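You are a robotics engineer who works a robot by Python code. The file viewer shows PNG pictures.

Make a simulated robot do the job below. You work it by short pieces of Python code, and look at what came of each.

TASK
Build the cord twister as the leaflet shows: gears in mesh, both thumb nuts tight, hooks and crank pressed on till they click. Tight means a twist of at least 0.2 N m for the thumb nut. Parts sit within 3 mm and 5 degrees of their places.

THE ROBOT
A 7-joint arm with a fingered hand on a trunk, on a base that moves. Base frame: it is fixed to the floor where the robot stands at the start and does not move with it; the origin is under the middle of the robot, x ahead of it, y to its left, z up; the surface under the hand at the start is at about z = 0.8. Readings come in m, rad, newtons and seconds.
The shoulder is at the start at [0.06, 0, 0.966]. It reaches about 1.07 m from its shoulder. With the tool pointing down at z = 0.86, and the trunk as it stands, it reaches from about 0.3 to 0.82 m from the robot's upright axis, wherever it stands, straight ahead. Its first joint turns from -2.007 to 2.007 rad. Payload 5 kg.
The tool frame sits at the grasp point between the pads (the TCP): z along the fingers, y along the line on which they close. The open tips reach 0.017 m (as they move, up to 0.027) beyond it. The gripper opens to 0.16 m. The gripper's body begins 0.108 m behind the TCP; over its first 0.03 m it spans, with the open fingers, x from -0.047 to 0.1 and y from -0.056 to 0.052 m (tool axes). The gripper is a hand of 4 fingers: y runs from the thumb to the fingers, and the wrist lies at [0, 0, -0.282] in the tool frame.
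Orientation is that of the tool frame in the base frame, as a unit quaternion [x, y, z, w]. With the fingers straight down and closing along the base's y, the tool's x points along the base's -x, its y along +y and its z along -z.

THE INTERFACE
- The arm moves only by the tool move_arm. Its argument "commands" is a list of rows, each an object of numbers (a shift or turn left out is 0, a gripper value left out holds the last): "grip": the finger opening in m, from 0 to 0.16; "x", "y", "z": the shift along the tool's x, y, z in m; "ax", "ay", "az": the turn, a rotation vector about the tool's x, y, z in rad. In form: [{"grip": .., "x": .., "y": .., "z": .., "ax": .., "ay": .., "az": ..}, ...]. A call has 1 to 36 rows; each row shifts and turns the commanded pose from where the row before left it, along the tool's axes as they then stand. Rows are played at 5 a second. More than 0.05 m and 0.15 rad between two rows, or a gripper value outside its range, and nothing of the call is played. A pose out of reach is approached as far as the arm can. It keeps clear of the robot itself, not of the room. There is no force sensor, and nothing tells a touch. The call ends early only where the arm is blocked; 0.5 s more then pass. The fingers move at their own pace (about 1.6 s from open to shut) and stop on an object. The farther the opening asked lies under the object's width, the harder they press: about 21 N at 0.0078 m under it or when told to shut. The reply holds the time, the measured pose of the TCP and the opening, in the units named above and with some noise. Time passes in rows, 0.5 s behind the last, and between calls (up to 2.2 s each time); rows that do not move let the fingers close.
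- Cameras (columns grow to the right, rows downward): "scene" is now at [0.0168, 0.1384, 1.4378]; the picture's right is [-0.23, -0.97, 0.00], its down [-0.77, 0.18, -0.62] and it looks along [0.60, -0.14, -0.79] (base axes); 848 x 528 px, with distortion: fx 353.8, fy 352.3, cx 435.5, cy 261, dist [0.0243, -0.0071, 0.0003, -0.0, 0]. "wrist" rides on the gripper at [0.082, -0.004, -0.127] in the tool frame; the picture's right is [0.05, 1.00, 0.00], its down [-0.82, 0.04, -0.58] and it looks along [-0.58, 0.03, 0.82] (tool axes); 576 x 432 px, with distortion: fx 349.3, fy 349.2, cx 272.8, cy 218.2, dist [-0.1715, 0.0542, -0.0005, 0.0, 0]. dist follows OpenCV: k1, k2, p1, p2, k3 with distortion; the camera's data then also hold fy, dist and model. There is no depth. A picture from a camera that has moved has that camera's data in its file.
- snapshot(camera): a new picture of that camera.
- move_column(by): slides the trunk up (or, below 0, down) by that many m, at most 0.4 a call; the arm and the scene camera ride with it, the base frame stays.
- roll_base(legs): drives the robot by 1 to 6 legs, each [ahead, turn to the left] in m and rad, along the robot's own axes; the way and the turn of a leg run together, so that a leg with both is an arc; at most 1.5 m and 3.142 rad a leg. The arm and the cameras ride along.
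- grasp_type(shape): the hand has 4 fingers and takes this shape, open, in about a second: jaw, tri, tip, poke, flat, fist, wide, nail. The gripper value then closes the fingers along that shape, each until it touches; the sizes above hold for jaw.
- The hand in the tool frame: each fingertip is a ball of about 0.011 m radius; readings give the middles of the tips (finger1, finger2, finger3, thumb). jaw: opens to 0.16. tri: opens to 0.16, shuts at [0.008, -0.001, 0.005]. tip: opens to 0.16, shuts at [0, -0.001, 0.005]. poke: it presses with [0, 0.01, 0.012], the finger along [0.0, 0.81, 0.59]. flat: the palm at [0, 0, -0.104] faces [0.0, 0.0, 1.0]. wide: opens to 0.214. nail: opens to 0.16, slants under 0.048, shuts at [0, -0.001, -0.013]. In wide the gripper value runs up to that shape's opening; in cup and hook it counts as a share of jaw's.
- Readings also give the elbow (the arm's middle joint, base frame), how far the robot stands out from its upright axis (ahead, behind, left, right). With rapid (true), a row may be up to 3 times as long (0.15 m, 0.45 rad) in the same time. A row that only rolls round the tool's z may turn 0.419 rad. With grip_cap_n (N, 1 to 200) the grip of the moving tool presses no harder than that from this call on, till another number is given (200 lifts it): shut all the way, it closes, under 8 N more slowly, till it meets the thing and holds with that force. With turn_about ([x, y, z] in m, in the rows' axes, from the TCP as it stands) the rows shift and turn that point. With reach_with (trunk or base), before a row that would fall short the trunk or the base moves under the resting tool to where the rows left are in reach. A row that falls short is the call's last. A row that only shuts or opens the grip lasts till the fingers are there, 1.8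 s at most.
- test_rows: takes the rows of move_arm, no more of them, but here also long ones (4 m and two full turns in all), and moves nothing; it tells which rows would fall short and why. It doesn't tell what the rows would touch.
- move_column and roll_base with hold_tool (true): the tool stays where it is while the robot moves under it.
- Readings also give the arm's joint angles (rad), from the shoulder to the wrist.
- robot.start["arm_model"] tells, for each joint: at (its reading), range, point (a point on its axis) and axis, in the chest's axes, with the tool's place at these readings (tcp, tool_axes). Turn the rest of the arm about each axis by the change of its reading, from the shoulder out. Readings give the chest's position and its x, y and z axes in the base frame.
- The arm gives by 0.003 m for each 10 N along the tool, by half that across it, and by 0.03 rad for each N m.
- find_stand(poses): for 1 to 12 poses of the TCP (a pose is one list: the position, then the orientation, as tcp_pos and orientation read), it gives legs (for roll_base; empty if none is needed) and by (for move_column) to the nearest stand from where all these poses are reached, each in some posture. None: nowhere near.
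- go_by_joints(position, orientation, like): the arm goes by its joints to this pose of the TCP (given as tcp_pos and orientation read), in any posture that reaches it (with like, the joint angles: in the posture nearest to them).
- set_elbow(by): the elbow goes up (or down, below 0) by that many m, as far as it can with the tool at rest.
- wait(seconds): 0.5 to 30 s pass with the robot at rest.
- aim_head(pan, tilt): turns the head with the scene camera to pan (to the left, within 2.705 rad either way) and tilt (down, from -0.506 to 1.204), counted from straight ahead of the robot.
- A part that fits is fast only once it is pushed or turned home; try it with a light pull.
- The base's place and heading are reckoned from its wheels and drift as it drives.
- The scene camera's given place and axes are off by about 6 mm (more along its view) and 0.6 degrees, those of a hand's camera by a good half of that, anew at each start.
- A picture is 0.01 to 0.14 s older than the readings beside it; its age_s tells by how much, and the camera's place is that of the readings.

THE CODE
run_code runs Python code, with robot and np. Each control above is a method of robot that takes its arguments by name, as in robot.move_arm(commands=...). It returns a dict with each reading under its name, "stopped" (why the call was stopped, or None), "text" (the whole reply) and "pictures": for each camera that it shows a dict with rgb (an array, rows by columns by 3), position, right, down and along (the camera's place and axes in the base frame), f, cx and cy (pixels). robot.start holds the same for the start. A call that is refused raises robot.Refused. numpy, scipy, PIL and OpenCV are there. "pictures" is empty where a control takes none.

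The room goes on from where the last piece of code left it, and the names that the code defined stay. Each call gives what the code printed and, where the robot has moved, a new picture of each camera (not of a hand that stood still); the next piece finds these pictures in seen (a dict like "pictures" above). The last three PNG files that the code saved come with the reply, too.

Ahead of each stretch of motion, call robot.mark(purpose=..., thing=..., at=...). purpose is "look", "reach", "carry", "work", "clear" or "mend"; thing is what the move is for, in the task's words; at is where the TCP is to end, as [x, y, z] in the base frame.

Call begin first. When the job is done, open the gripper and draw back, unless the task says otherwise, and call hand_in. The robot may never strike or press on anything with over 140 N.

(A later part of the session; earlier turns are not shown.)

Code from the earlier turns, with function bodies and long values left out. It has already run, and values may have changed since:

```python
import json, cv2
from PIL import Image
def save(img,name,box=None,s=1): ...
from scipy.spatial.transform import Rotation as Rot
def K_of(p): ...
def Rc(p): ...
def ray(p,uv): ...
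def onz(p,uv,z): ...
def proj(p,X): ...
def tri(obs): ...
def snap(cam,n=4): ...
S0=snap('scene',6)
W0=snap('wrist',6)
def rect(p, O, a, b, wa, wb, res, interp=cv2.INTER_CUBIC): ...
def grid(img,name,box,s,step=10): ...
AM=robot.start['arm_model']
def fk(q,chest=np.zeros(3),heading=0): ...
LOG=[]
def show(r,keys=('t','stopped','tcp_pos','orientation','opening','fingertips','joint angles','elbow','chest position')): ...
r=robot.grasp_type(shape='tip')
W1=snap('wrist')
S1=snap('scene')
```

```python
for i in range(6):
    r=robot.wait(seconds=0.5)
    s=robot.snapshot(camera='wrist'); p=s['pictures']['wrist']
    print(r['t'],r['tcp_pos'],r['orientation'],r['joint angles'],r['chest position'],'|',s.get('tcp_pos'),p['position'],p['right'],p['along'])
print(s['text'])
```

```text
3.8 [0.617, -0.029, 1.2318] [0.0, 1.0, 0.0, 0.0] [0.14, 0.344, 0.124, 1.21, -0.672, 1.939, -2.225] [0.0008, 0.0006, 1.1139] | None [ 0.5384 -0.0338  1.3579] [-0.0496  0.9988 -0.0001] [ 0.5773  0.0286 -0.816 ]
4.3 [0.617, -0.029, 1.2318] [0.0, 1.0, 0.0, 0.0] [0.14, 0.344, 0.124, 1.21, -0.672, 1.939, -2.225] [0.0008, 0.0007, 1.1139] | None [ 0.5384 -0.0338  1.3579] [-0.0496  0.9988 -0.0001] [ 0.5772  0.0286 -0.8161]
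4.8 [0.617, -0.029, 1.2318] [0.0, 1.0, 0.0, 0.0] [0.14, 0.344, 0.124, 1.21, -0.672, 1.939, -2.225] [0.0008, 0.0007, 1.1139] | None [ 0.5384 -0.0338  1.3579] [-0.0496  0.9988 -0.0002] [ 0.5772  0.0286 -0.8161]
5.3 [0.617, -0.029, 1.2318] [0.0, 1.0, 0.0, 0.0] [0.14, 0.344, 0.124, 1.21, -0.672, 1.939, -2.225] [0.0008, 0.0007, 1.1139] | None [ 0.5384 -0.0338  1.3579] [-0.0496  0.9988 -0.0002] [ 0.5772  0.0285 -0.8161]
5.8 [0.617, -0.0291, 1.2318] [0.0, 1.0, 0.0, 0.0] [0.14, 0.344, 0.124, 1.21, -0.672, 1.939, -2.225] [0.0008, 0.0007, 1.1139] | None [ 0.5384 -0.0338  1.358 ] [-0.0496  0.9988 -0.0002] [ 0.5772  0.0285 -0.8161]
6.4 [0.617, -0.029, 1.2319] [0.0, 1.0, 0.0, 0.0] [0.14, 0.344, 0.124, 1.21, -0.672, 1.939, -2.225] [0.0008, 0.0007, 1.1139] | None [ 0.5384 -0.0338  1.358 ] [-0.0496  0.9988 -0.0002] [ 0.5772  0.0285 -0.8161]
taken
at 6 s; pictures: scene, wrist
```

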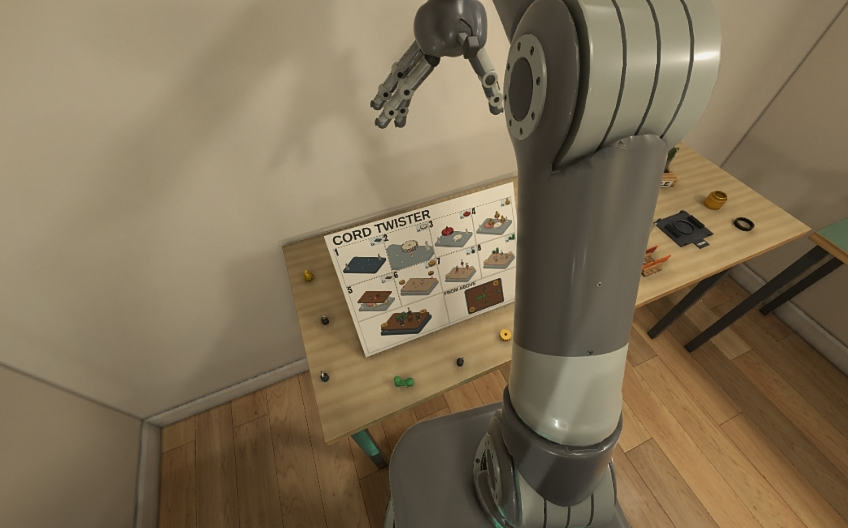

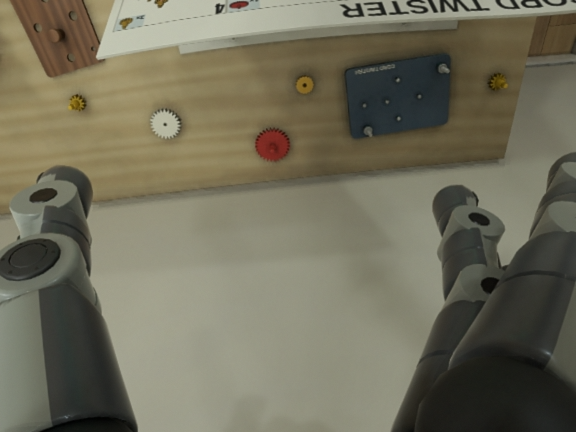

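```python
def campose(p): return np.array(p['position']),Rc(p)
Rd=np.diag([-1.,1,-1])
for rr,p in ((robot.start,W0),(r,W1)):
    P,R,_,_=fk(rr['joint angles'],np.array(rr['chest position']))
    print(P,Rot.from_matrix(R@Rd.T).as_rotvec(),rr['tcp_pos'],R.T@(p['position']-P),Rot.from_matrix(R.T@Rc(p)).as_rotvec())
W1=snap('wrist',6)
grid(W1['rgb'],'a.png',(285,35,530,150),6)
grid(W1['rgb'],'b.png',(0,0,300,170),5)
```

```text
[ 0.618  -0.0288  1.0821] [ 0.0003 -0.0007  0.0005] [0.618, -0.0289, 1.0817] [ 0.0814 -0.0054 -0.1262] [-0.4892 -0.4652  1.4671]
[ 0.6192 -0.029   1.2304] [-0.0002  0.0005  0.0001] [0.617, -0.029, 1.2319] [ 0.0808 -0.0048 -0.1274] [-0.4918 -0.4678  1.4688]
at 6 s; pictures: a.png, b.png
```

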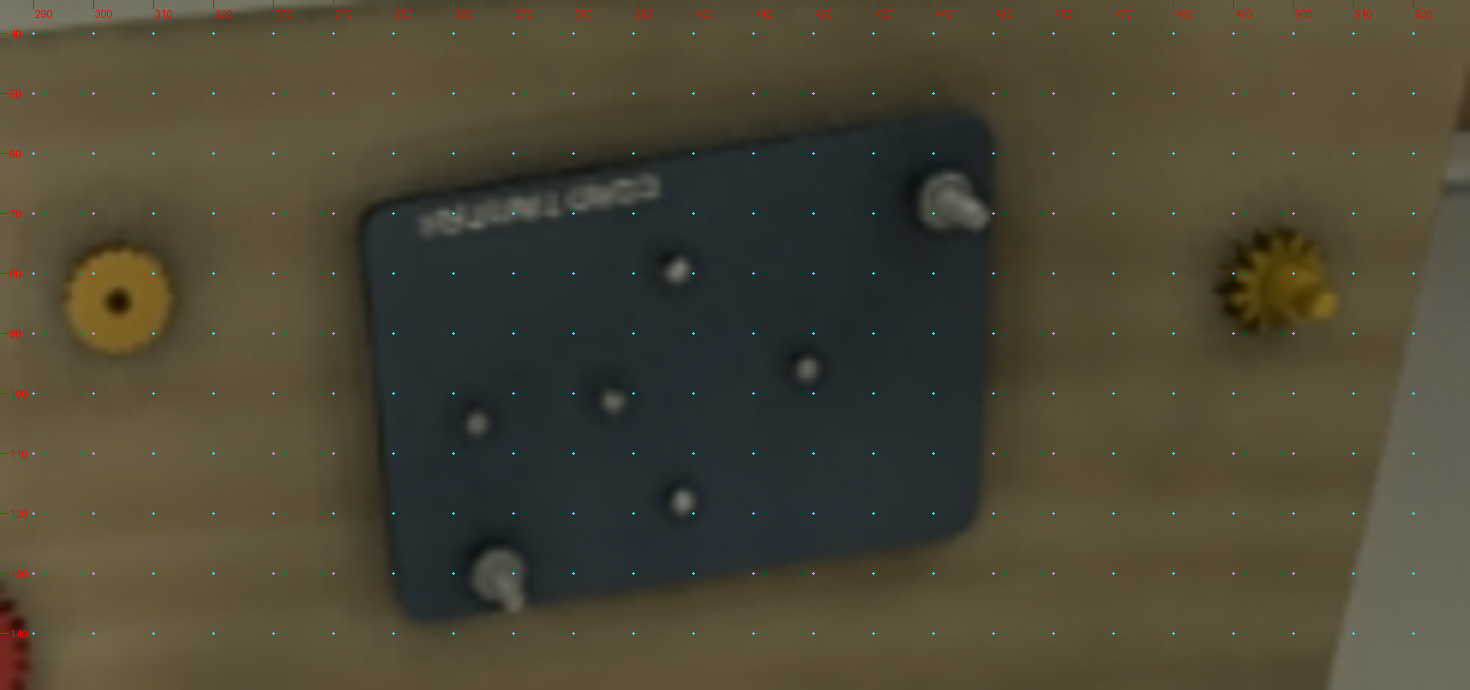

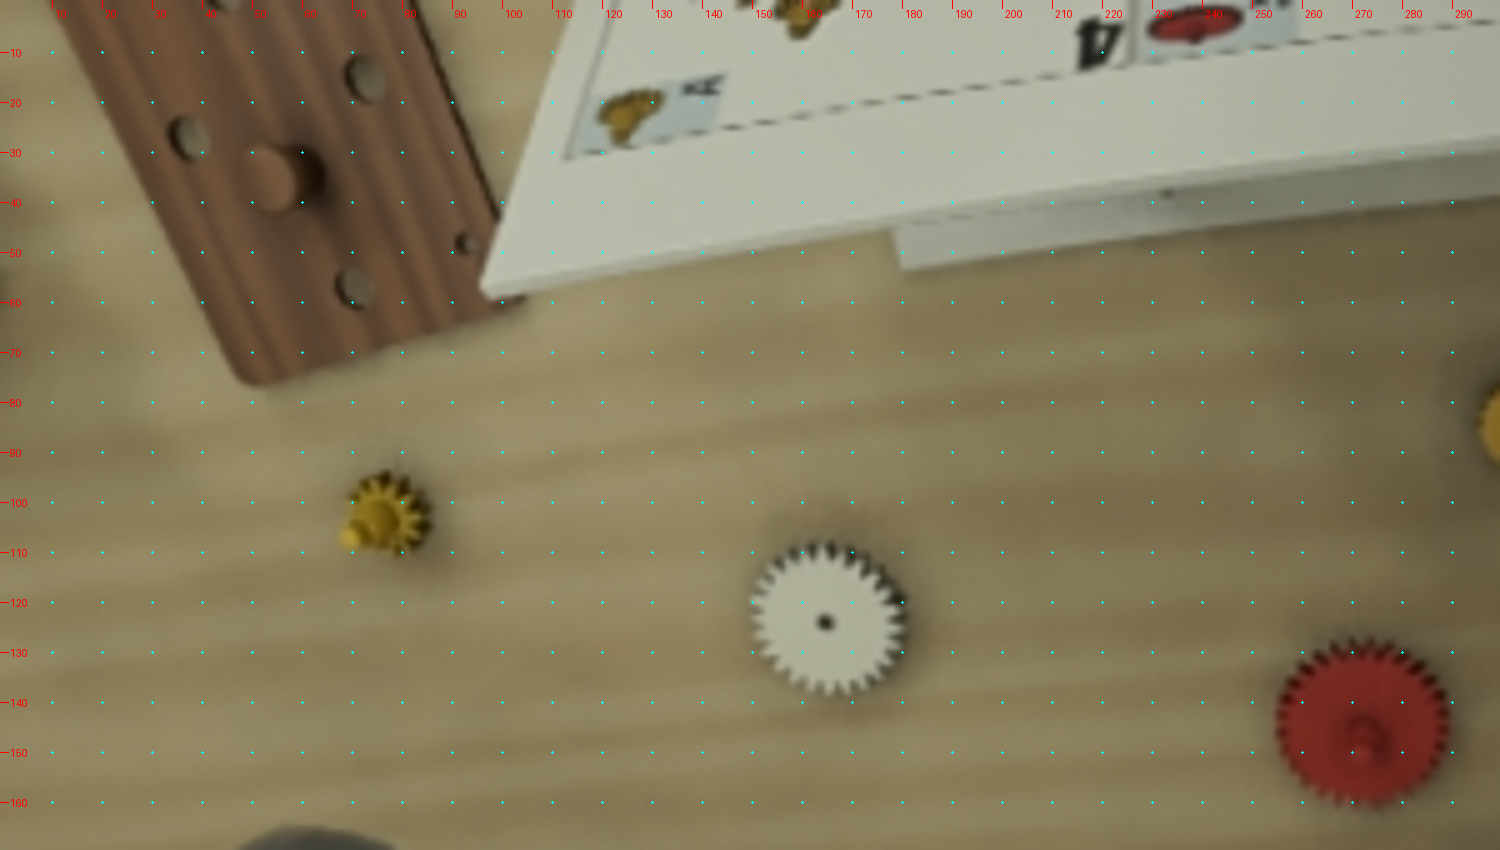

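```python
pairs=dict(nut1=((314.2,117),(304.1,84.6)),pinC=((420.4,138.3),(386.8,101.3)),pinN=((435.8,111),(397.5,79.5)),pinE=((391.2,143.1),(364,105)),pinF=((434.3,158.7),(398.3,118)),
 studF=((398.5,181.5),(370.3,135)),studN=((503,101.3),(447.3,70.6)),pinionRtip=((13.2,145.5),(69.2,106.8)),pinionLtip=((573,118),(505,85.3)),white=((135,165.5),(164.7,124)),icon=((210.5,17.5),(238.5,4)),tip=((13.5,65.5),(123.3,28.2)))
for k,(a,b) in pairs.items(): print(k,tri([(W0,a),(W1,b)]))
print('TR',tri([(S1,(513,182.5)),(W1,(95.5,57))]))
print('TL',tri([(S1,(324,235.5)),(S0,(301,175))]))
print('BL',tri([(S1,(366,356.5)),(S0,(354,326))]))
for k,uv in dict(foot1=(180,53.5),foot2=(458,29),lidknob=(59,35),lidc=(50,77),edgeL=(503,158),edge2=(300,181),edge3=(100,203)).items(): print(k,onz(W1,uv,0.8))
grid(W0['rgb'],'a.png',(110,135,305,220),7)
```

```text
nut1 (array([0.6747, 0.0231, 0.7941]), [array([-0.4,  0.1]), array([ 0.3, -0.1])])
pinC (array([0.6874, 0.1574, 0.8085]), [array([-0.6,  0.5]), array([ 0.4, -0.4])])
pinN (array([0.6509, 0.1671, 0.8095]), [array([-0.6,  0.7]), array([ 0.4, -0.6])])
pinE (array([0.6968, 0.1213, 0.8081]), [array([-0.5,  0.4]), array([ 0.4, -0.3])])
pinF (array([0.7114, 0.1809, 0.8142]), [array([-0.8,  0.7]), array([ 0.6, -0.6])])
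studF (array([0.7392, 0.1348, 0.829 ]), [array([-0.6,  0.4]), array([ 0.5, -0.3])])
studN (array([0.6236, 0.2301, 0.8384]), [array([-0.8,  1.2]), array([ 0.5, -0.9])])
pinionRtip (array([ 0.709, -0.354,  0.829]), [array([0.2, 0.3]), array([-0.2, -0.2])])
pinionLtip (array([0.6351, 0.336 , 0.8327]), [array([-1. ,  1.4]), array([ 0.6, -1.1])])
white (array([ 0.7463, -0.2049,  0.8039]), [array([0.2, 0.1]), array([-0.2, -0.1])])
icon (array([ 0.5509, -0.0628,  1.026 ]), [array([0.9, 2. ]), array([-0.5, -1.2])])
tip (array([ 0.5703, -0.16  ,  1.0406]), [array([0.8, 1.5]), array([-0.3, -0.9])])
TR (array([ 0.5897, -0.1757,  1.0696]), [array([-0.2,  0.1]), array([-0.6, -0. ])])
TL (array([0.5284, 0.2445, 1.0649]), [array([-0.2,  0.1]), array([ 0.2, -0.1])])
BL (array([0.3725, 0.2177, 0.8127]), [array([-0.1,  0.1]), array([ 0.2, -0.1])])
foot1 [ 0.6329 -0.1708  0.8   ]
foot2 [0.5681 0.2487 0.8   ]
lidknob [ 0.6037 -0.361   0.8   ]
lidc [ 0.668  -0.3933  0.8   ]
edgeL [0.7738 0.4096 0.8   ]
edge2 [0.8475 0.0311 0.8   ]
edge3 [ 0.9133 -0.3579  0.8   ]
at 6 s; pictures: a.png
```

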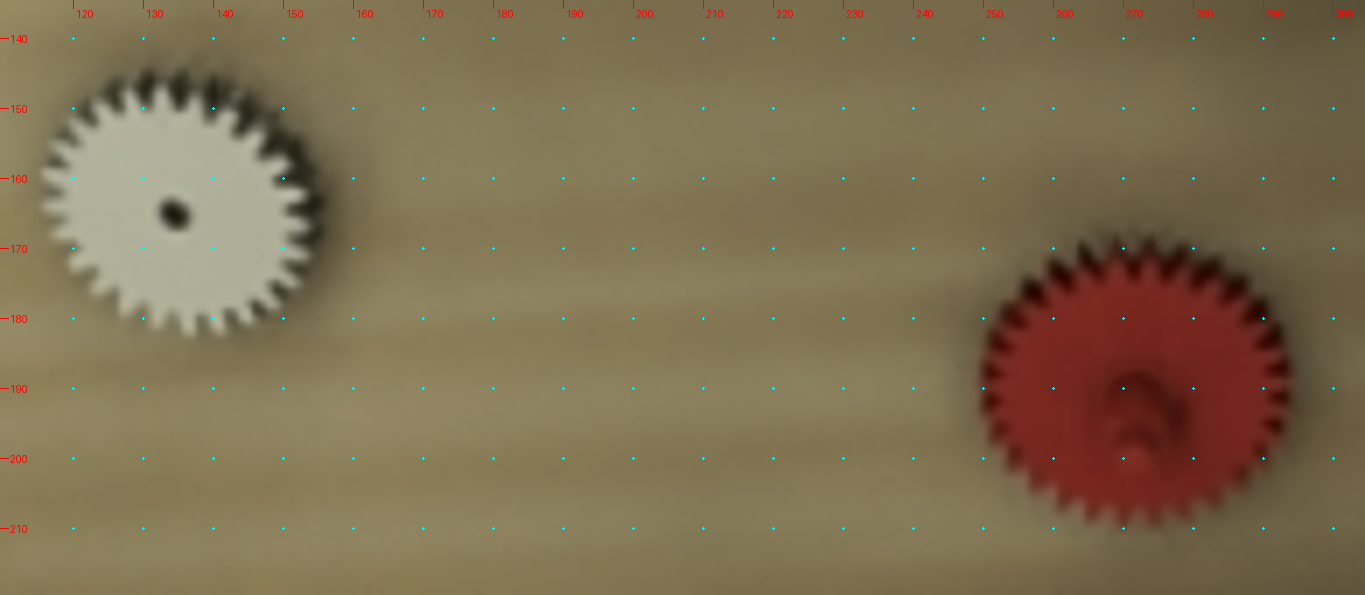

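```python
from scipy.spatial.transform import Slerp
print(r['fingertips'])
def Ryaw(psi_deg):  # tool down, turned ccw (seen from above) by psi from the start pose
    return Rot.from_euler('z',psi_deg,degrees=True).as_matrix()@Rd
class St: pass
st=St(); st.P=np.array([0.618,-0.0289,1.2317]); st.R=Rd.copy(); st.g=0.16; st.r=r
LTL=np.array([0.5284,0.2445,1.068]);LTR=np.array([0.5897,-0.1757,1.070]);LBL=np.array([0.3725,0.2177,0.805])
WN=np.array([0.9836,0.1805,0]);WD=0.84
def d_leaf(X):
    a=LTR-LTL;b=LBL-LTL;la=np.linalg.norm(a);a=a/la;b=b-a*(a@b);lb=np.linalg.norm(b);b/=lb
    Y=X-LTL;C=np.clip(Y@a,0,la)[:,None]*a+np.clip(Y@b,0,lb)[:,None]*b
    return np.linalg.norm(Y-C,axis=1)
def hand_spheres(g,shape='tip'):
    S=[(0,0,-0.145,0.056),(0.085,-0.004,-0.13,0.022),(0.06,-0.004,-0.14,0.02),(0,0,-0.19,0.045),(0,0,-0.23,0.05),(0,0,-0.282,0.06)]
    for t in np.linspace(0,1,6):
        for x in (-0.03,0.03):
            S.append((x,0.04+((0.084) if shape in('tip','nail') else g/2-0.029)*t,-0.115+0.10*t,0.014))
        S.append((0,0.04+(g/2-0.029)*t,-0.115+0.12*t,0.014));S.append((0,-0.04-(g/2-0.027)*t,-0.115+0.12*t,0.014))
    return np.array(S)
def clear(P,R,g,shape='tip'):
    S=hand_spheres(g,shape);X=S[:,:3]@R.T+P
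    return (d_leaf(X)-S[:,3]).min(),(WD-X@WN-S[:,3]).min()
def ik(P,R,q,chest,it=30):
    q=np.array(q,float)
    for i in range(it):
        p,r_,pts,ax=fk(q,chest)
        e=np.r_[P-p,Rot.from_matrix(R@r_.T).as_rotvec()]
        if np.linalg.norm(e)<1e-5: break
        J=np.r_[np.cross(ax,p-pts).T,ax.T]
        q+=J.T@np.linalg.solve(J@J.T+1e-4*np.eye(6),e)
    return q,np.linalg.norm(e)
def arm_clear(q,chest):
    p,r_,pts,ax=fk(q,chest)
    X=np.concatenate([np.linspace(pts[i],pts[i+1],10) for i in (2,3,4)])
    return d_leaf(X).min()-0.055
def bez(pts,t):
    pts=[np.array(p,float) for p in pts]
    while len(pts)>1: pts=[a+(b-a)*t for a,b in zip(pts[:-1],pts[1:])]
    return pts[0]
def plan(P,R=None,via=(),g=None,v=0.035,w=0.11,gwin=(0,1),rwin=(0,1),start=None,nmin=1,ease=True):
    P0,R0,g0=start if start else (st.P,st.R,st.g)
    R=R0 if R is None else R; g=g0 if g is None else g
    T=np.linspace(0,1,200);C=np.array([bez([P0,*via,P],t) for t in T]);L=np.r_[0,np.cumsum(np.linalg.norm(np.diff(C,axis=0),axis=1))]
    rv=Rot.from_matrix(R0.T@R).as_rotvec()
    n=max(nmin,1)
    while True:
        t=np.arange(n+1)/n
        s=(0.35*t+0.65*(3*t*t-2*t**3)) if ease else t
        fr=np.clip((s-rwin[0])/(rwin[1]-rwin[0]),0,1)
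        if np.diff(s).max()*L[-1]<=v and np.diff(fr).max()*np.linalg.norm(rv)<=w: break
        n+=1
    out=[]
    for si,f in zip(s[1:],fr[1:]):
        p=np.array([np.interp(si*L[-1],L,C[:,k]) for k in range(3)]) if L[-1]>1e-9 else np.array(P,float)
        out.append((p,R0@Rot.from_rotvec(rv*f).as_matrix(),g0+(g-g0)*np.clip((si-gwin[0])/(gwin[1]-gwin[0]),0,1)))
    return out
def rows_of(path):
    P,R=st.P,st.R;rows=[]
    for p,r_,g in path:
        d=R.T@(p-P);a=Rot.from_matrix(R.T@r_).as_rotvec()
        row=dict(x=float(d[0]),y=float(d[1]),z=float(d[2]),ax=float(a[0]),ay=float(a[1]),az=float(a[2]),grip=float(g))
        rows.append({k:v for k,v in row.items() if abs(v)>1e-9 or k=='grip'});P,R=p,r_
    return rows
def check(path,shape='tip',test=True):
    q=st.r['joint angles'];ch=np.array(st.r['chest position']);c=[];qs=[]
    for p,r_,g in path:
        q,e=ik(p,r_,q,ch);c.append((*clear(p,r_,g,shape),arm_clear(q,ch),-e));qs.append(q)
    print('rows',len(path),'min clear leaf,wall,arm,-ikerr',np.min(c,0),'q end',np.round(q,2),'q7 range',np.round([np.min(qs,0)[6],np.max(qs,0)[6]],2))
    if test: print(robot.test_rows(commands=rows_of(path[:36]))['text'][:400])
def go(path,quiet=False,**kw):
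    for i in range(0,len(path),36):
        part=path[i:i+36]
        r=robot.move_arm(commands=rows_of(part),**kw)
        st.P,st.R,st.g=part[-1];st.r=r;LOG.append((st.P,st.R,{k:v for k,v in r.items() if k!='pictures'}))
        if r['stopped']: print('STOPPED',r['text']);break
    if not quiet: rep()
    return r
def rep():
    r=st.r;Rm=Rot.from_quat(r['orientation']).as_matrix()
    print('t',r['t'],'cmd',st.P,'err mm',np.round((np.array(r['tcp_pos'])-st.P)*1e3,1),'rot err',np.round(Rot.from_matrix(Rm@st.R.T).as_rotvec(),4),'open',r['opening'],'q',r['joint angles'],'chest',r['chest position'])
path=plan([0.742,-0.204,0.91],Ryaw(-15),via=[(0.74,-0.19,1.10)],g=0.075)
check(path)
```

```text
[[0.0297, 0.1247, -0.0151], [0.0005, 0.09, 0.0078], [-0.0299, 0.1252, -0.0151], [-0.0007, -0.0932, 0.0041]]
rows 16 min clear leaf,wall,arm,-ikerr [ 0.0464  0.0527  0.1185 -0.    ] q end [ 0.32  0.94  0.06  1.04 -0.44  1.37 -1.96] q7 range [-2.23 -1.96]
every row is in reach
fingertips at the last pose, as now bent (base frame): [[0.745, -0.076, 0.925], [0.765, -0.118, 0.903], [0.803, -0.092, 0.925], [0.718, -0.294, 0.906]]
at 6 s; pictures: scene, wrist
```

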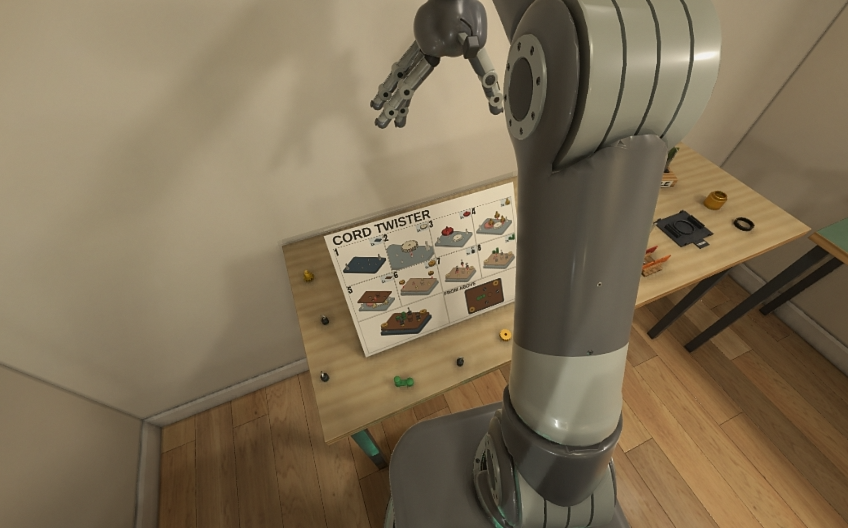

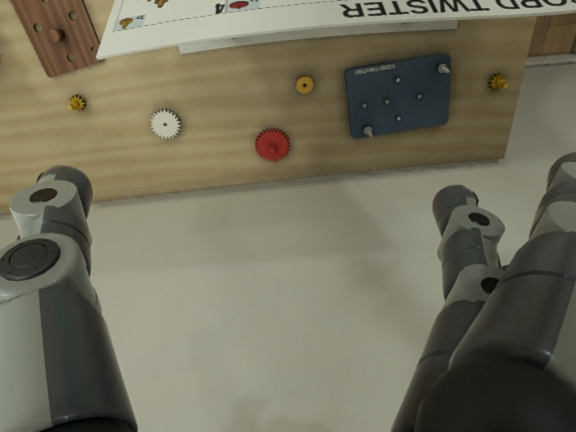

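```python
go(path)
V={'W0':W0,'W1':W1}
def look(name,n=4,s=2):
    p=snap('wrist',n);p['r']={k:v for k,v in st.r.items() if k!='pictures'};p['cmd']=(st.P.copy(),st.R.copy());V[name]=p
    if s: grid(p['rgb'],name+'.png',(0,0,576,432),s,step=40)
    return p
p=look('w2');print(st.r['fingertips'],st.r['orientation'],st.r['elbow'])
print(st.R.T@(p['position']-st.r['tcp_pos']),Rot.from_matrix(st.R.T@Rc(p)).as_rotvec())
```

```text
t 10.0 cmd [ 0.742 -0.204  0.91 ] err mm [ 0.9 -0.6 -0.8] rot err [ 0.0017 -0.0022  0.0012] open 0.0744 q [0.326, 0.941, 0.068, 1.04, -0.447, 1.374, -1.96] chest [0.0008, 0.0006, 1.1139]
[[0.0301, 0.1206, -0.0122], [-0.0005, 0.046, 0.0054], [-0.0302, 0.1209, -0.012], [-0.0004, -0.0506, 0.0045]] [0.13, 0.992, 0.001, 0.001] [0.3779, -0.1069, 1.3121]
[ 0.0813 -0.005  -0.1269] [-0.4921 -0.4671  1.4677]
at 10 s; pictures: scene, wrist, w2.png
```

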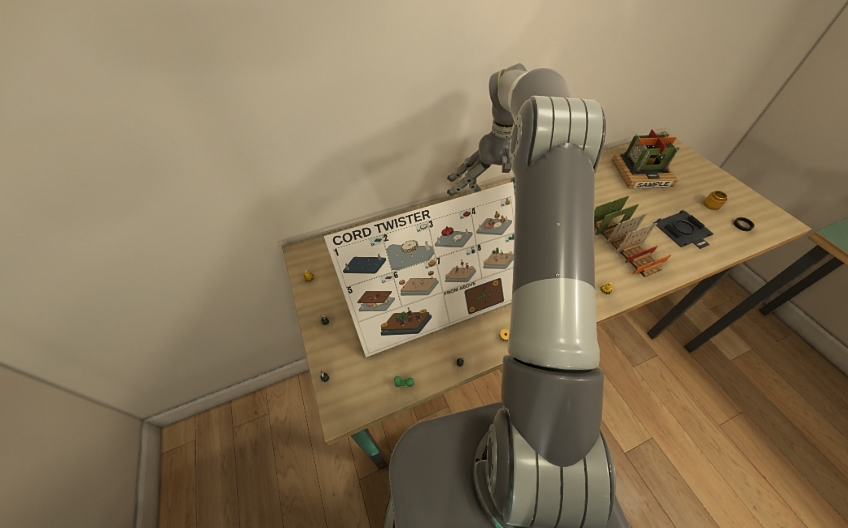

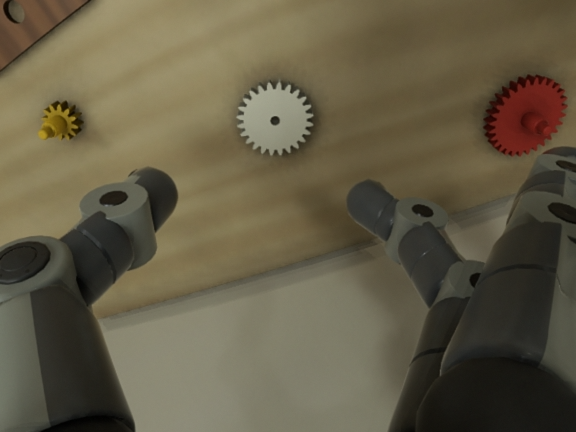

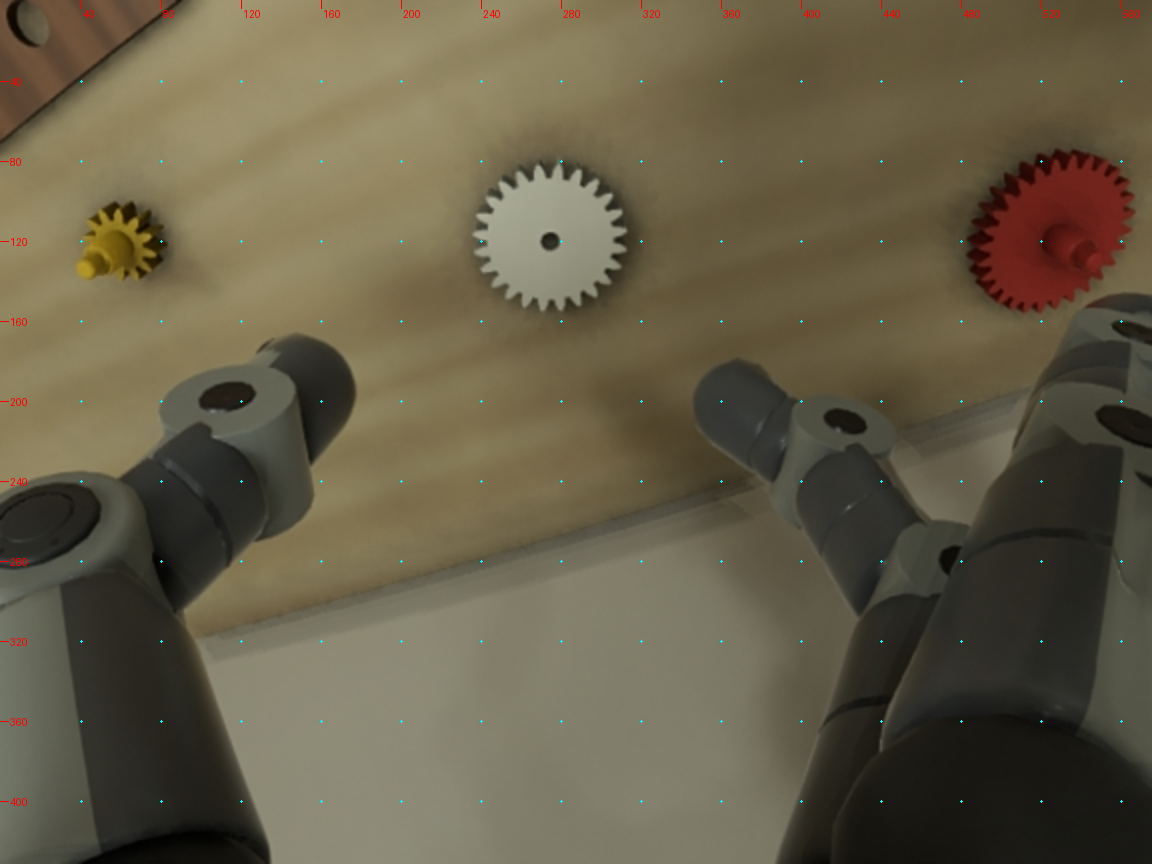

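```python
from PIL import ImageDraw
S2=snap('scene');print('pinion3',onz(S2,(607,288),0.8))
CT=np.array([0.0815,-0.005,-0.1268]);CRm=Rot.from_rotvec([-0.4912,-0.4668,1.4678]).as_matrix()
def toolcam(p):  # the same picture with the camera placed in the tool frame
    q=dict(p);q['position']=CT;q['right'],q['down'],q['along']=CRm.T;return q
def overlay(p,curves,name,box,s,step=20,pts=()):
    im=grid(p['rgb'],None,box,s,step);d=ImageDraw.Draw(im)
    for c in curves:
        uv=(proj(p,c)-box[:2]+.5)*s
        for a in uv: d.ellipse([a[0]-.8,a[1]-.8,a[0]+.8,a[1]+.8],fill=(0,255,0))
    for a in pts:
        a=(np.array(a)-box[:2]+.5)*s;d.ellipse([a[0]-1,a[1]-1,a[0]+1,a[1]+1],fill=(255,0,255))
    im.save(name)
def circ(c,rad,n=60,R=np.eye(3)):
    t=np.linspace(0,2*np.pi,n,endpoint=False);return np.array(c)+rad*np.c_[np.cos(t),np.sin(t),0*t]@R.T
def ball(p,c,rad,n=60):
    d=np.array(c)-p['position'];L=np.linalg.norm(d);d/=L;a=np.cross(d,[0.3,0.2,1]);a/=np.linalg.norm(a);b=np.cross(d,a)
    return circ(np.array(c)-d*rad*rad/L,rad*np.sqrt(1-rad*rad/L/L),n,np.c_[a,b,d])
q=toolcam(p);ft=p['r']['fingertips']
overlay(q,[ball(q,ft[1],0.011),ball(q,ft[3],0.013)],'a.png',(100,140,420,260),4.5)
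grid(p['rgb'],'b.png',(225,70,325,170),10)
print(tri([(W0,(134.5,165.2)),(W1,(164.7,124)),(p,(274.6,120))]))
print(tri([(W0,(13.2,145.5)),(W1,(69.2,106.8)),(p,(42,134))]))
```

```text
pinion3 [ 0.4232 -0.4253  0.8   ]
(array([ 0.7435, -0.2037,  0.808 ]), [array([ 0.2, -0. ]), array([-0.3, -0.8]), array([0.8, 2. ])])
(array([ 0.7064, -0.3498,  0.8351]), [array([-0.4,  0.4]), array([ 0. , -0.6]), array([1. , 0.6])])
at 10 s; pictures: a.png, b.png
```

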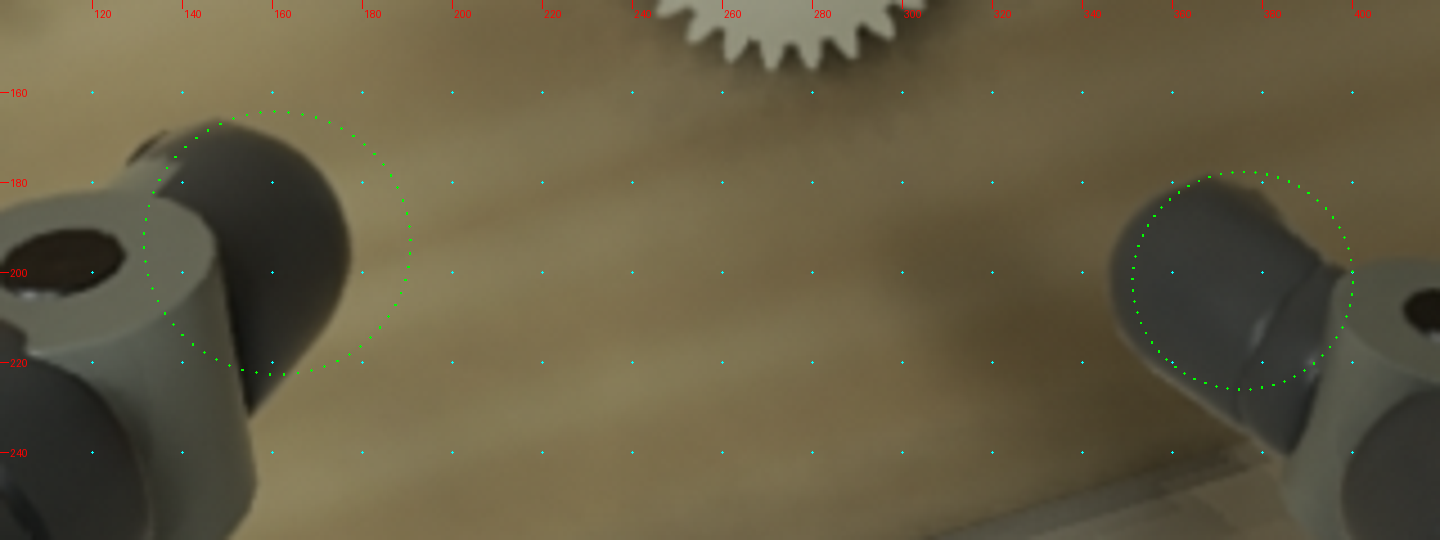

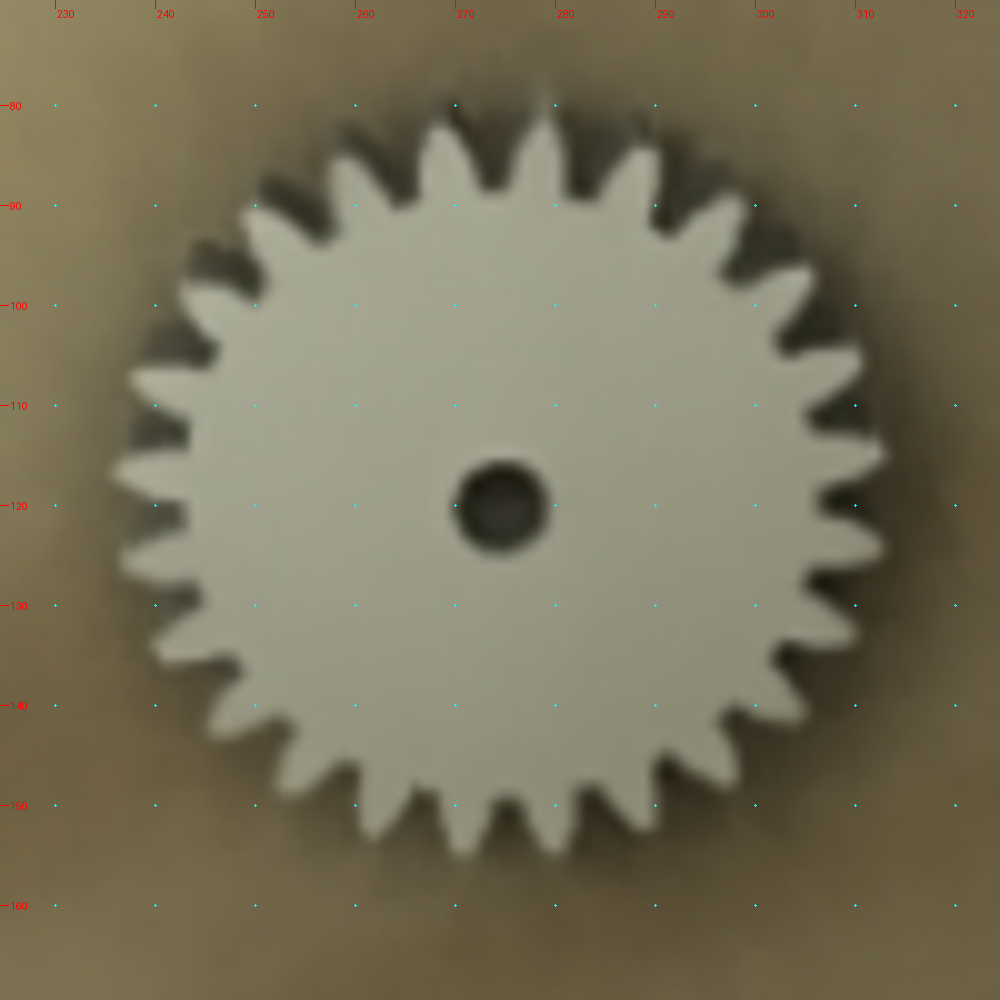

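```python
W0['r']={k:v for k,v in robot.start.items() if k!='pictures'};W0['cmd']=(np.array([0.618,-0.0289,1.0817]),Rd)
W1['r']={'fingertips':[[0.0297, 0.1247, -0.0151], [0.0005, 0.09, 0.0078], [-0.0299, 0.1252, -0.0151], [-0.0007, -0.0932, 0.0041]],'tcp_pos':[0.617,-0.029,1.2318],'orientation':[0,1,0,0],'joint angles':[0.14, 0.344, 0.124, 1.21, -0.672, 1.939, -2.225],'chest position':[0.0008,0.0007,1.1139]};W1['cmd']=(np.array([0.618,-0.0289,1.2317]),Rd)
V['W1']=W1
q=toolcam(W0);ft=W0['r']['fingertips']
overlay(q,[ball(q,ft[i],0.011) for i in range(3)],'a.png',(400,110,540,290),6,10)
overlay(q,[ball(q,ft[3],0.013)],'b.png',(0,150,130,260),6,10)
q=toolcam(W1);ft=W1['r']['fingertips']
overlay(q,[ball(q,ft[i],0.011) for i in range(3)],'c.png',(400,130,576,290),6,10)
```

```text
at 10 s; pictures: a.png, b.png, c.png
```

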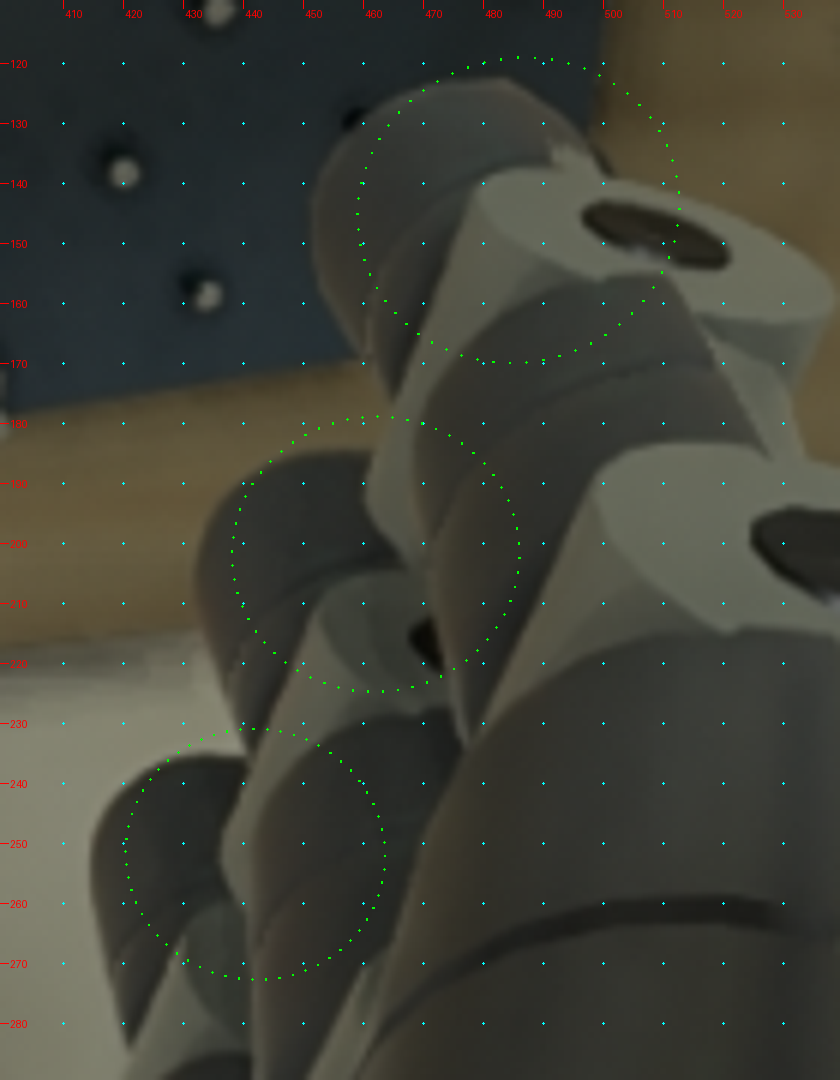

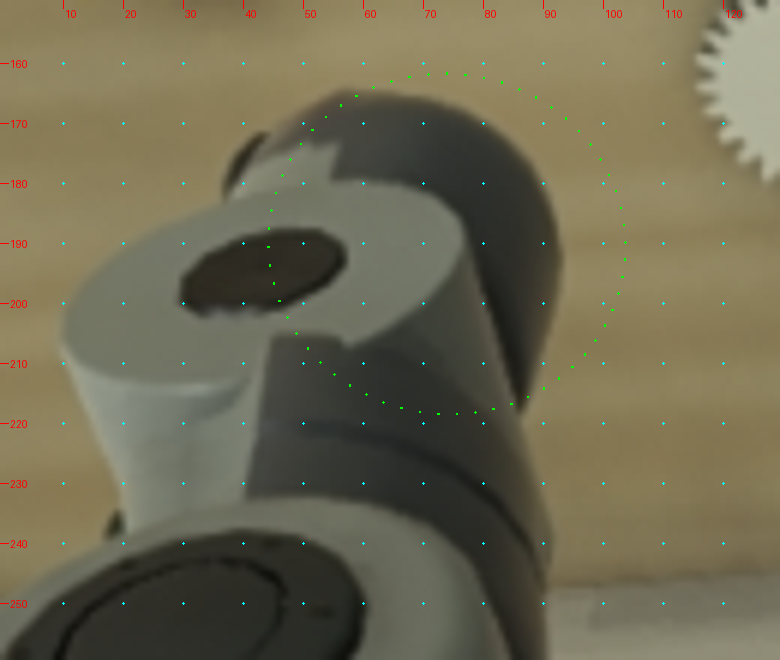

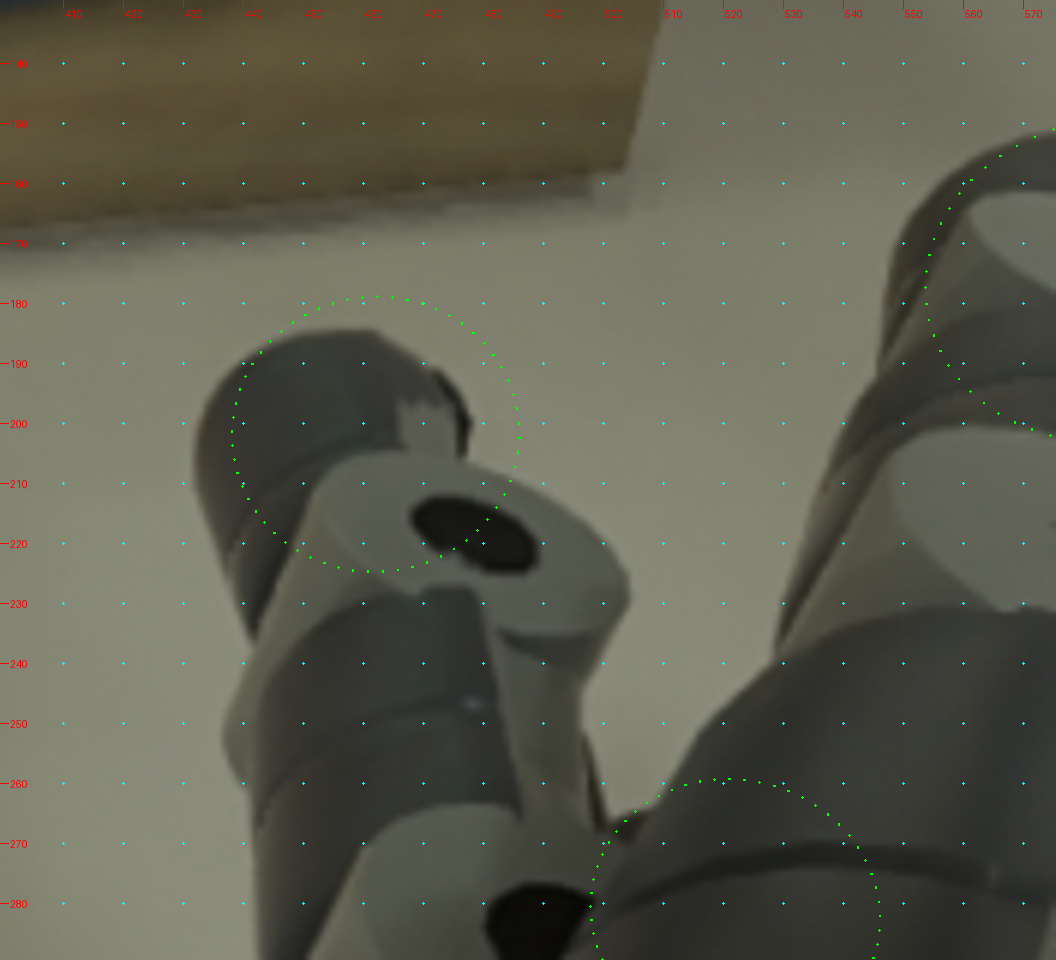

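```python
from scipy.optimize import least_squares
from scipy.ndimage import map_coordinates, gaussian_filter
def nrm(p,uv):
    n=cv2.undistortPointsIter(np.array(uv,float).reshape(-1,1,2),K_of(p),np.array(p['dist'],float),None,None,(3,100,1e-9)).reshape(-1,2)
    d=np.c_[n,np.ones(len(n))];return d/np.linalg.norm(d,axis=1,keepdims=True)
def edge_search(p,uv,nv,k=3,sign=0,sig=0.6,wts=None):
    img=p['rgb'].astype(float)
    img=np.stack([gaussian_filter(img[...,c],sig) for c in range(3)],-1)
    s=np.arange(-k,k+.01,0.1);X=uv[:,None,:]+s[None,:,None]*nv[:,None,:]
    Vv=np.stack([map_coordinates(img[...,c],[X[...,1],X[...,0]],order=3,mode='nearest') for c in range(3)],-1)
    G=np.gradient(Vv,0.1,axis=1)
    if wts is not None: Gs=G@np.array(wts); Gs=Gs*sign if sign else np.abs(Gs)
    elif sign: Gs=G.mean(-1)*sign
    else: Gs=np.sqrt((G**2).mean(-1))
    i=Gs.argmax(1);ok=(i>0)&(i<len(s)-1)
    return uv+s[i][:,None]*nv,Gs.max(1)*ok,s[i]
def arc(p,c,rad,a0,a1,n=10):
    a=np.radians(np.linspace(a0,a1,n));nv=np.c_[np.cos(a),-np.sin(a)]
    e,g,_=edge_search(p,np.array(c)+rad*nv,nv,4);return e[g>2]
BALL=[('W0',0,arc(W0,(477,148),26,100,175)),('W0',1,arc(W0,(455,207),23,100,175)),('W0',2,arc(W0,(435,255),20.5,100,175)),('W0',3,arc(W0,(65,193),28,5,90)),
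      ('W1',1,arc(W1,(455,207),23,100,175)),('w2',1,arc(V['w2'],(370.5,203.5),24,105,205)),('w2',3,arc(V['w2'],(149,195),28,-10,85))]
OBS={k:{'W0':a,'W1':b} for k,(a,b) in pairs.items()}
OBS['white']={'W0':(134.5,165.2),'W1':(164.7,124),'w2':(274.6,120.1)};OBS['pinionRtip']['w2']=(42.3,133.9)
def mkcam(p,P,R):
    q=dict(p);q['position']=P;q['right'],q['down'],q['along']=R.T;return q
def tool_prior(p):
    # mean of what the camera data, the TCP reading and the command say about the tool pose
    R1=Rc(p)@CRm0.T;P1=p['position']-R1@CT0
    R2=Rot.from_quat(p['r']['orientation']).as_matrix();P2=np.array(p['r']['tcp_pos'])
    Pc,Rcmd=p['cmd']
    return (P1+P2+Pc)/3,Rot.from_matrix([R1,R2,Rcmd]).mean().as_matrix()
CT0=CT.copy();CRm0=CRm.copy()
def BA(views,OBS,BALL,extra=None,verbose=True):
    names=list(OBS);pri=[tool_prior(V[v]) for v in views]
    X0=[tri([(V[v],uv) for v,uv in OBS[k].items()])[0] for k in names]
    nb=[(v,np.array(V[v]['r']['fingertips'][i]),i==3,nrm(V[v],e)) for v,i,e in BALL]
    no={k:{v:nrm(V[v],uv)[0] for v,uv in OBS[k].items()} for k in names}
    def unpack(x):
        ct=CT0+x[:3];cr=Rot.from_rotvec(x[3:6]).as_matrix()@CRm0
        T={v:(pri[i][0]+x[8+6*i:11+6*i],Rot.from_rotvec(x[11+6*i:14+6*i]).as_matrix()@pri[i][1]) for i,v in enumerate(views)}
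        X=dict(zip(names,x[8+6*len(views):].reshape(-1,3)));return ct,cr,T,X
    def f(x):
        ct,cr,T,X=unpack(x);o=[x[:3]/0.003,x[3:6]/0.006,[(x[6]-0.011)/0.0003,(x[7]-0.013)/0.0005]]
        for i in range(len(views)): o+=[x[8+6*i:11+6*i]/0.0007,x[11+6*i:14+6*i]/0.0015]
        for v,c,th,d in nb:
            cc=cr.T@(c-ct);o.append((np.linalg.norm(np.cross(d,cc),axis=1)-x[6+th])/0.001)
        for k in names:
            for v,d in no[k].items():
                P,R=T[v];c=cr.T@(R.T@(X[k]-P)-ct);o.append((c[:2]/c[2]-d[:2]/d[2])*349/0.35)
        if extra: o.append(extra(X))
        return np.concatenate(o)
    x0=np.r_[np.zeros(6),0.011,0.013,np.zeros(6*len(views)),np.ravel(X0)]
    s=least_squares(f,x0,x_scale=0.001,loss='soft_l1',f_scale=2)
    cov=np.linalg.inv(s.jac.T@s.jac)
    if verbose: print('cost',s.cost,'n',len(s.fun),'mount d mm',s.x[:3]*1e3,'+-',np.sqrt(np.diag(cov))[:3]*1e3,'rot',s.x[3:6],'+-',np.sqrt(np.diag(cov))[3:6],'radii',s.x[6:8]);print(np.c_[s.x[8:8+6*len(views)].reshape(-1,6)*1e3].round(1))
    return unpack(s.x)
CT,CRm,T,X=BA(['W0','W1','w2'],OBS,BALL)
for k in X: print(k,X[k])
def cam(v): P,R=T[v];return mkcam(V[v],P+R@CT,R@CRm)
q=toolcam(V['w2']);ft=V['w2']['r']['fingertips']
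overlay(q,[ball(q,ft[1],0.011),ball(q,ft[3],0.013)],'a.png',(100,140,420,260),4.5,pts=np.r_[BALL[-1][2],BALL[-2][2]])
```

```text
cost 15.11507872412897 n 148 mount d mm [0.1094 4.3823 1.8943] +- [0.6112 0.652  0.7892] rot [ 0.0018  0.003  -0.0018] +- [0.0027 0.0032 0.0031] radii [0.0107 0.0125]
[[-0.3 -0.1 -0.1  0.  -0.1 -1.2]
 [ 0.1 -0.1  0.1 -0.3  0.1  1. ]
 [ 0.1  0.2 -0.   0.1 -0.1 -0.1]]
nut1 [0.6657 0.0241 0.8154]
pinC [0.6811 0.1563 0.818 ]
pinN [0.6457 0.166  0.8182]
pinE [0.6896 0.1204 0.8198]
pinF [0.7049 0.1799 0.822 ]
studF [0.7317 0.1345 0.8376]
studN [0.6197 0.23   0.8424]
pinionRtip [ 0.7074 -0.3502  0.8275]
pinionLtip [0.6312 0.3358 0.8348]
white [ 0.7414 -0.1992  0.8078]
icon [ 0.5492 -0.0589  1.0245]
tip [ 0.5691 -0.1568  1.0377]
at 10 s; pictures: a.png
```

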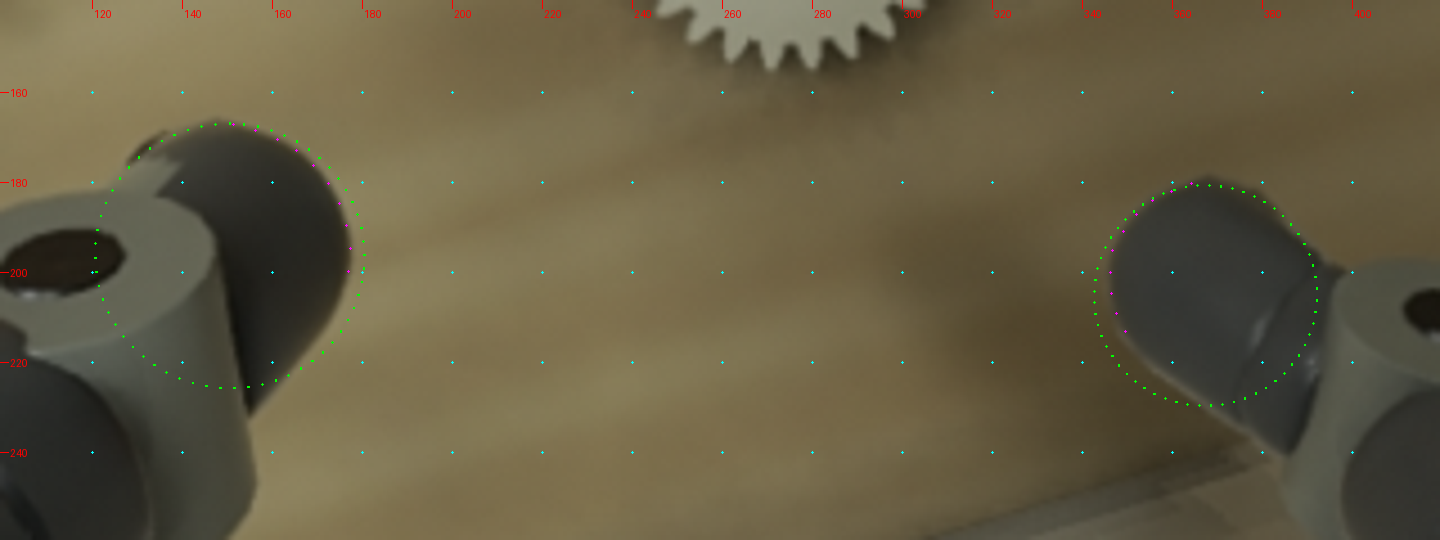

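```python
def gear_outline(N,m=0.002):
    rp=m*N/2;pts=[];nr=[]
    prof=[(rp-1.1*m,0.00165),(rp-0.5*m,0.0016),(rp,0.00135),(rp+0.4*m,0.00105),(rp+0.75*m,0.0007)]
    for k in range(N):
        a=2*np.pi*k/N;M=Rot.from_euler('z',a).as_matrix()
        for sgn in (1,-1):
            for (r_,h),sl in zip(prof[1:],(0.1,0.3,0.45,0.5)):
                pts.append(M@[r_,sgn*h,0]);nr.append(M@np.array([sl,sgn,0])/np.hypot(sl,1))
        pts.append(M@[rp+m,0,0]);nr.append(M@[1,0,0])
        M=Rot.from_euler('z',a+np.pi/N).as_matrix();pts.append(M@[rp-1.25*m,0,0]);nr.append(M@[1,0,0])
    return np.array(pts),np.array(nr)
def sample(p,X):
    uv=proj(p,X);img=p['rgb'].astype(float)
    return np.stack([map_coordinates(img[...,c],[uv[:,1],uv[:,0]],order=1,mode='nearest') for c in range(3)],-1)
def phase(p,c,N,wts=(1,1,1),a0=0,a1=360,m=0.002):
    # heading (deg) of a tooth, modulo the pitch
    a=np.radians(np.arange(a0,a1,0.25));z=0
    for r_ in (m*N/2-0.0005,m*N/2+0.0003):
        v=sample(p,np.array(c)+r_*np.c_[np.cos(a),np.sin(a),0*a])@np.array(wts);z+=((v-v.mean())*np.exp(1j*N*a)).mean()
    return np.degrees(np.angle(z))/N,abs(z)
def fit_outline(p,pts,nr,P,R,free=(0,1,5),sign=-1,wts=(1/3,1/3,1/3),k=2,gmin=3,mask=None,it=4,prior=None):
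    P=np.array(P,float)
    for i in range(it):
        uv=proj(p,pts@R.T+P);u2=proj(p,(pts+1e-4*nr)@R.T+P)
        tg=proj(p,(pts+1e-4*np.cross([0,0,1],nr))@R.T+P)-uv;tg/=np.linalg.norm(tg,axis=1,keepdims=True)
        nv=np.c_[tg[:,1],-tg[:,0]];nv*=np.sign(((u2-uv)*nv).sum(1))[:,None]
        e,g,s=edge_search(p,uv,nv,k,sign,wts=wts);ok=g>gmin
        if mask is not None: ok&=mask(pts@R.T+P,uv)
        def ap(x):
            y=np.zeros(6);y[list(free)]=x[:-1];return P+y[:3],Rot.from_rotvec(y[3:]).as_matrix()@R
        def f(x):
            P2,R2=ap(x);return ((proj(p,pts[ok]@R2.T+P2)-e[ok])*nv[ok]).sum(1)+x[-1]
        so=least_squares(f,np.zeros(len(free)+1),loss='soft_l1',f_scale=0.3,x_scale=np.r_[[0.001 if j<3 else 0.02 for j in free],1])
        P,R=ap(so.x)
    return P,R,dict(n=int(ok.sum()),rms=round(float(np.sqrt(np.mean(so.fun**2))),2),bias=round(so.x[-1],2))
Rz=lambda d:Rot.from_euler('z',d,degrees=True).as_matrix()
c=cam('w2');ph,amp=phase(c,X['white'],24);print(ph,amp)
G24=gear_outline(24)
P,R,info=fit_outline(c,*G24,X['white'],Rz(ph),free=(0,1,2,5));print(P,Rot.from_matrix(R).as_rotvec(degrees=True),info)
overlay(c,[G24[0]@R.T+P],'a.png',(225,70,325,170),10)
```

```text
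-2.9851248309339407 153.19731970803687
[ 0.743  -0.1995  0.8036] [ 0.      0.     -3.0145] {'n': 240, 'rms': 0.12, 'bias': np.float64(0.28)}
at 10 s; pictures: a.png
```

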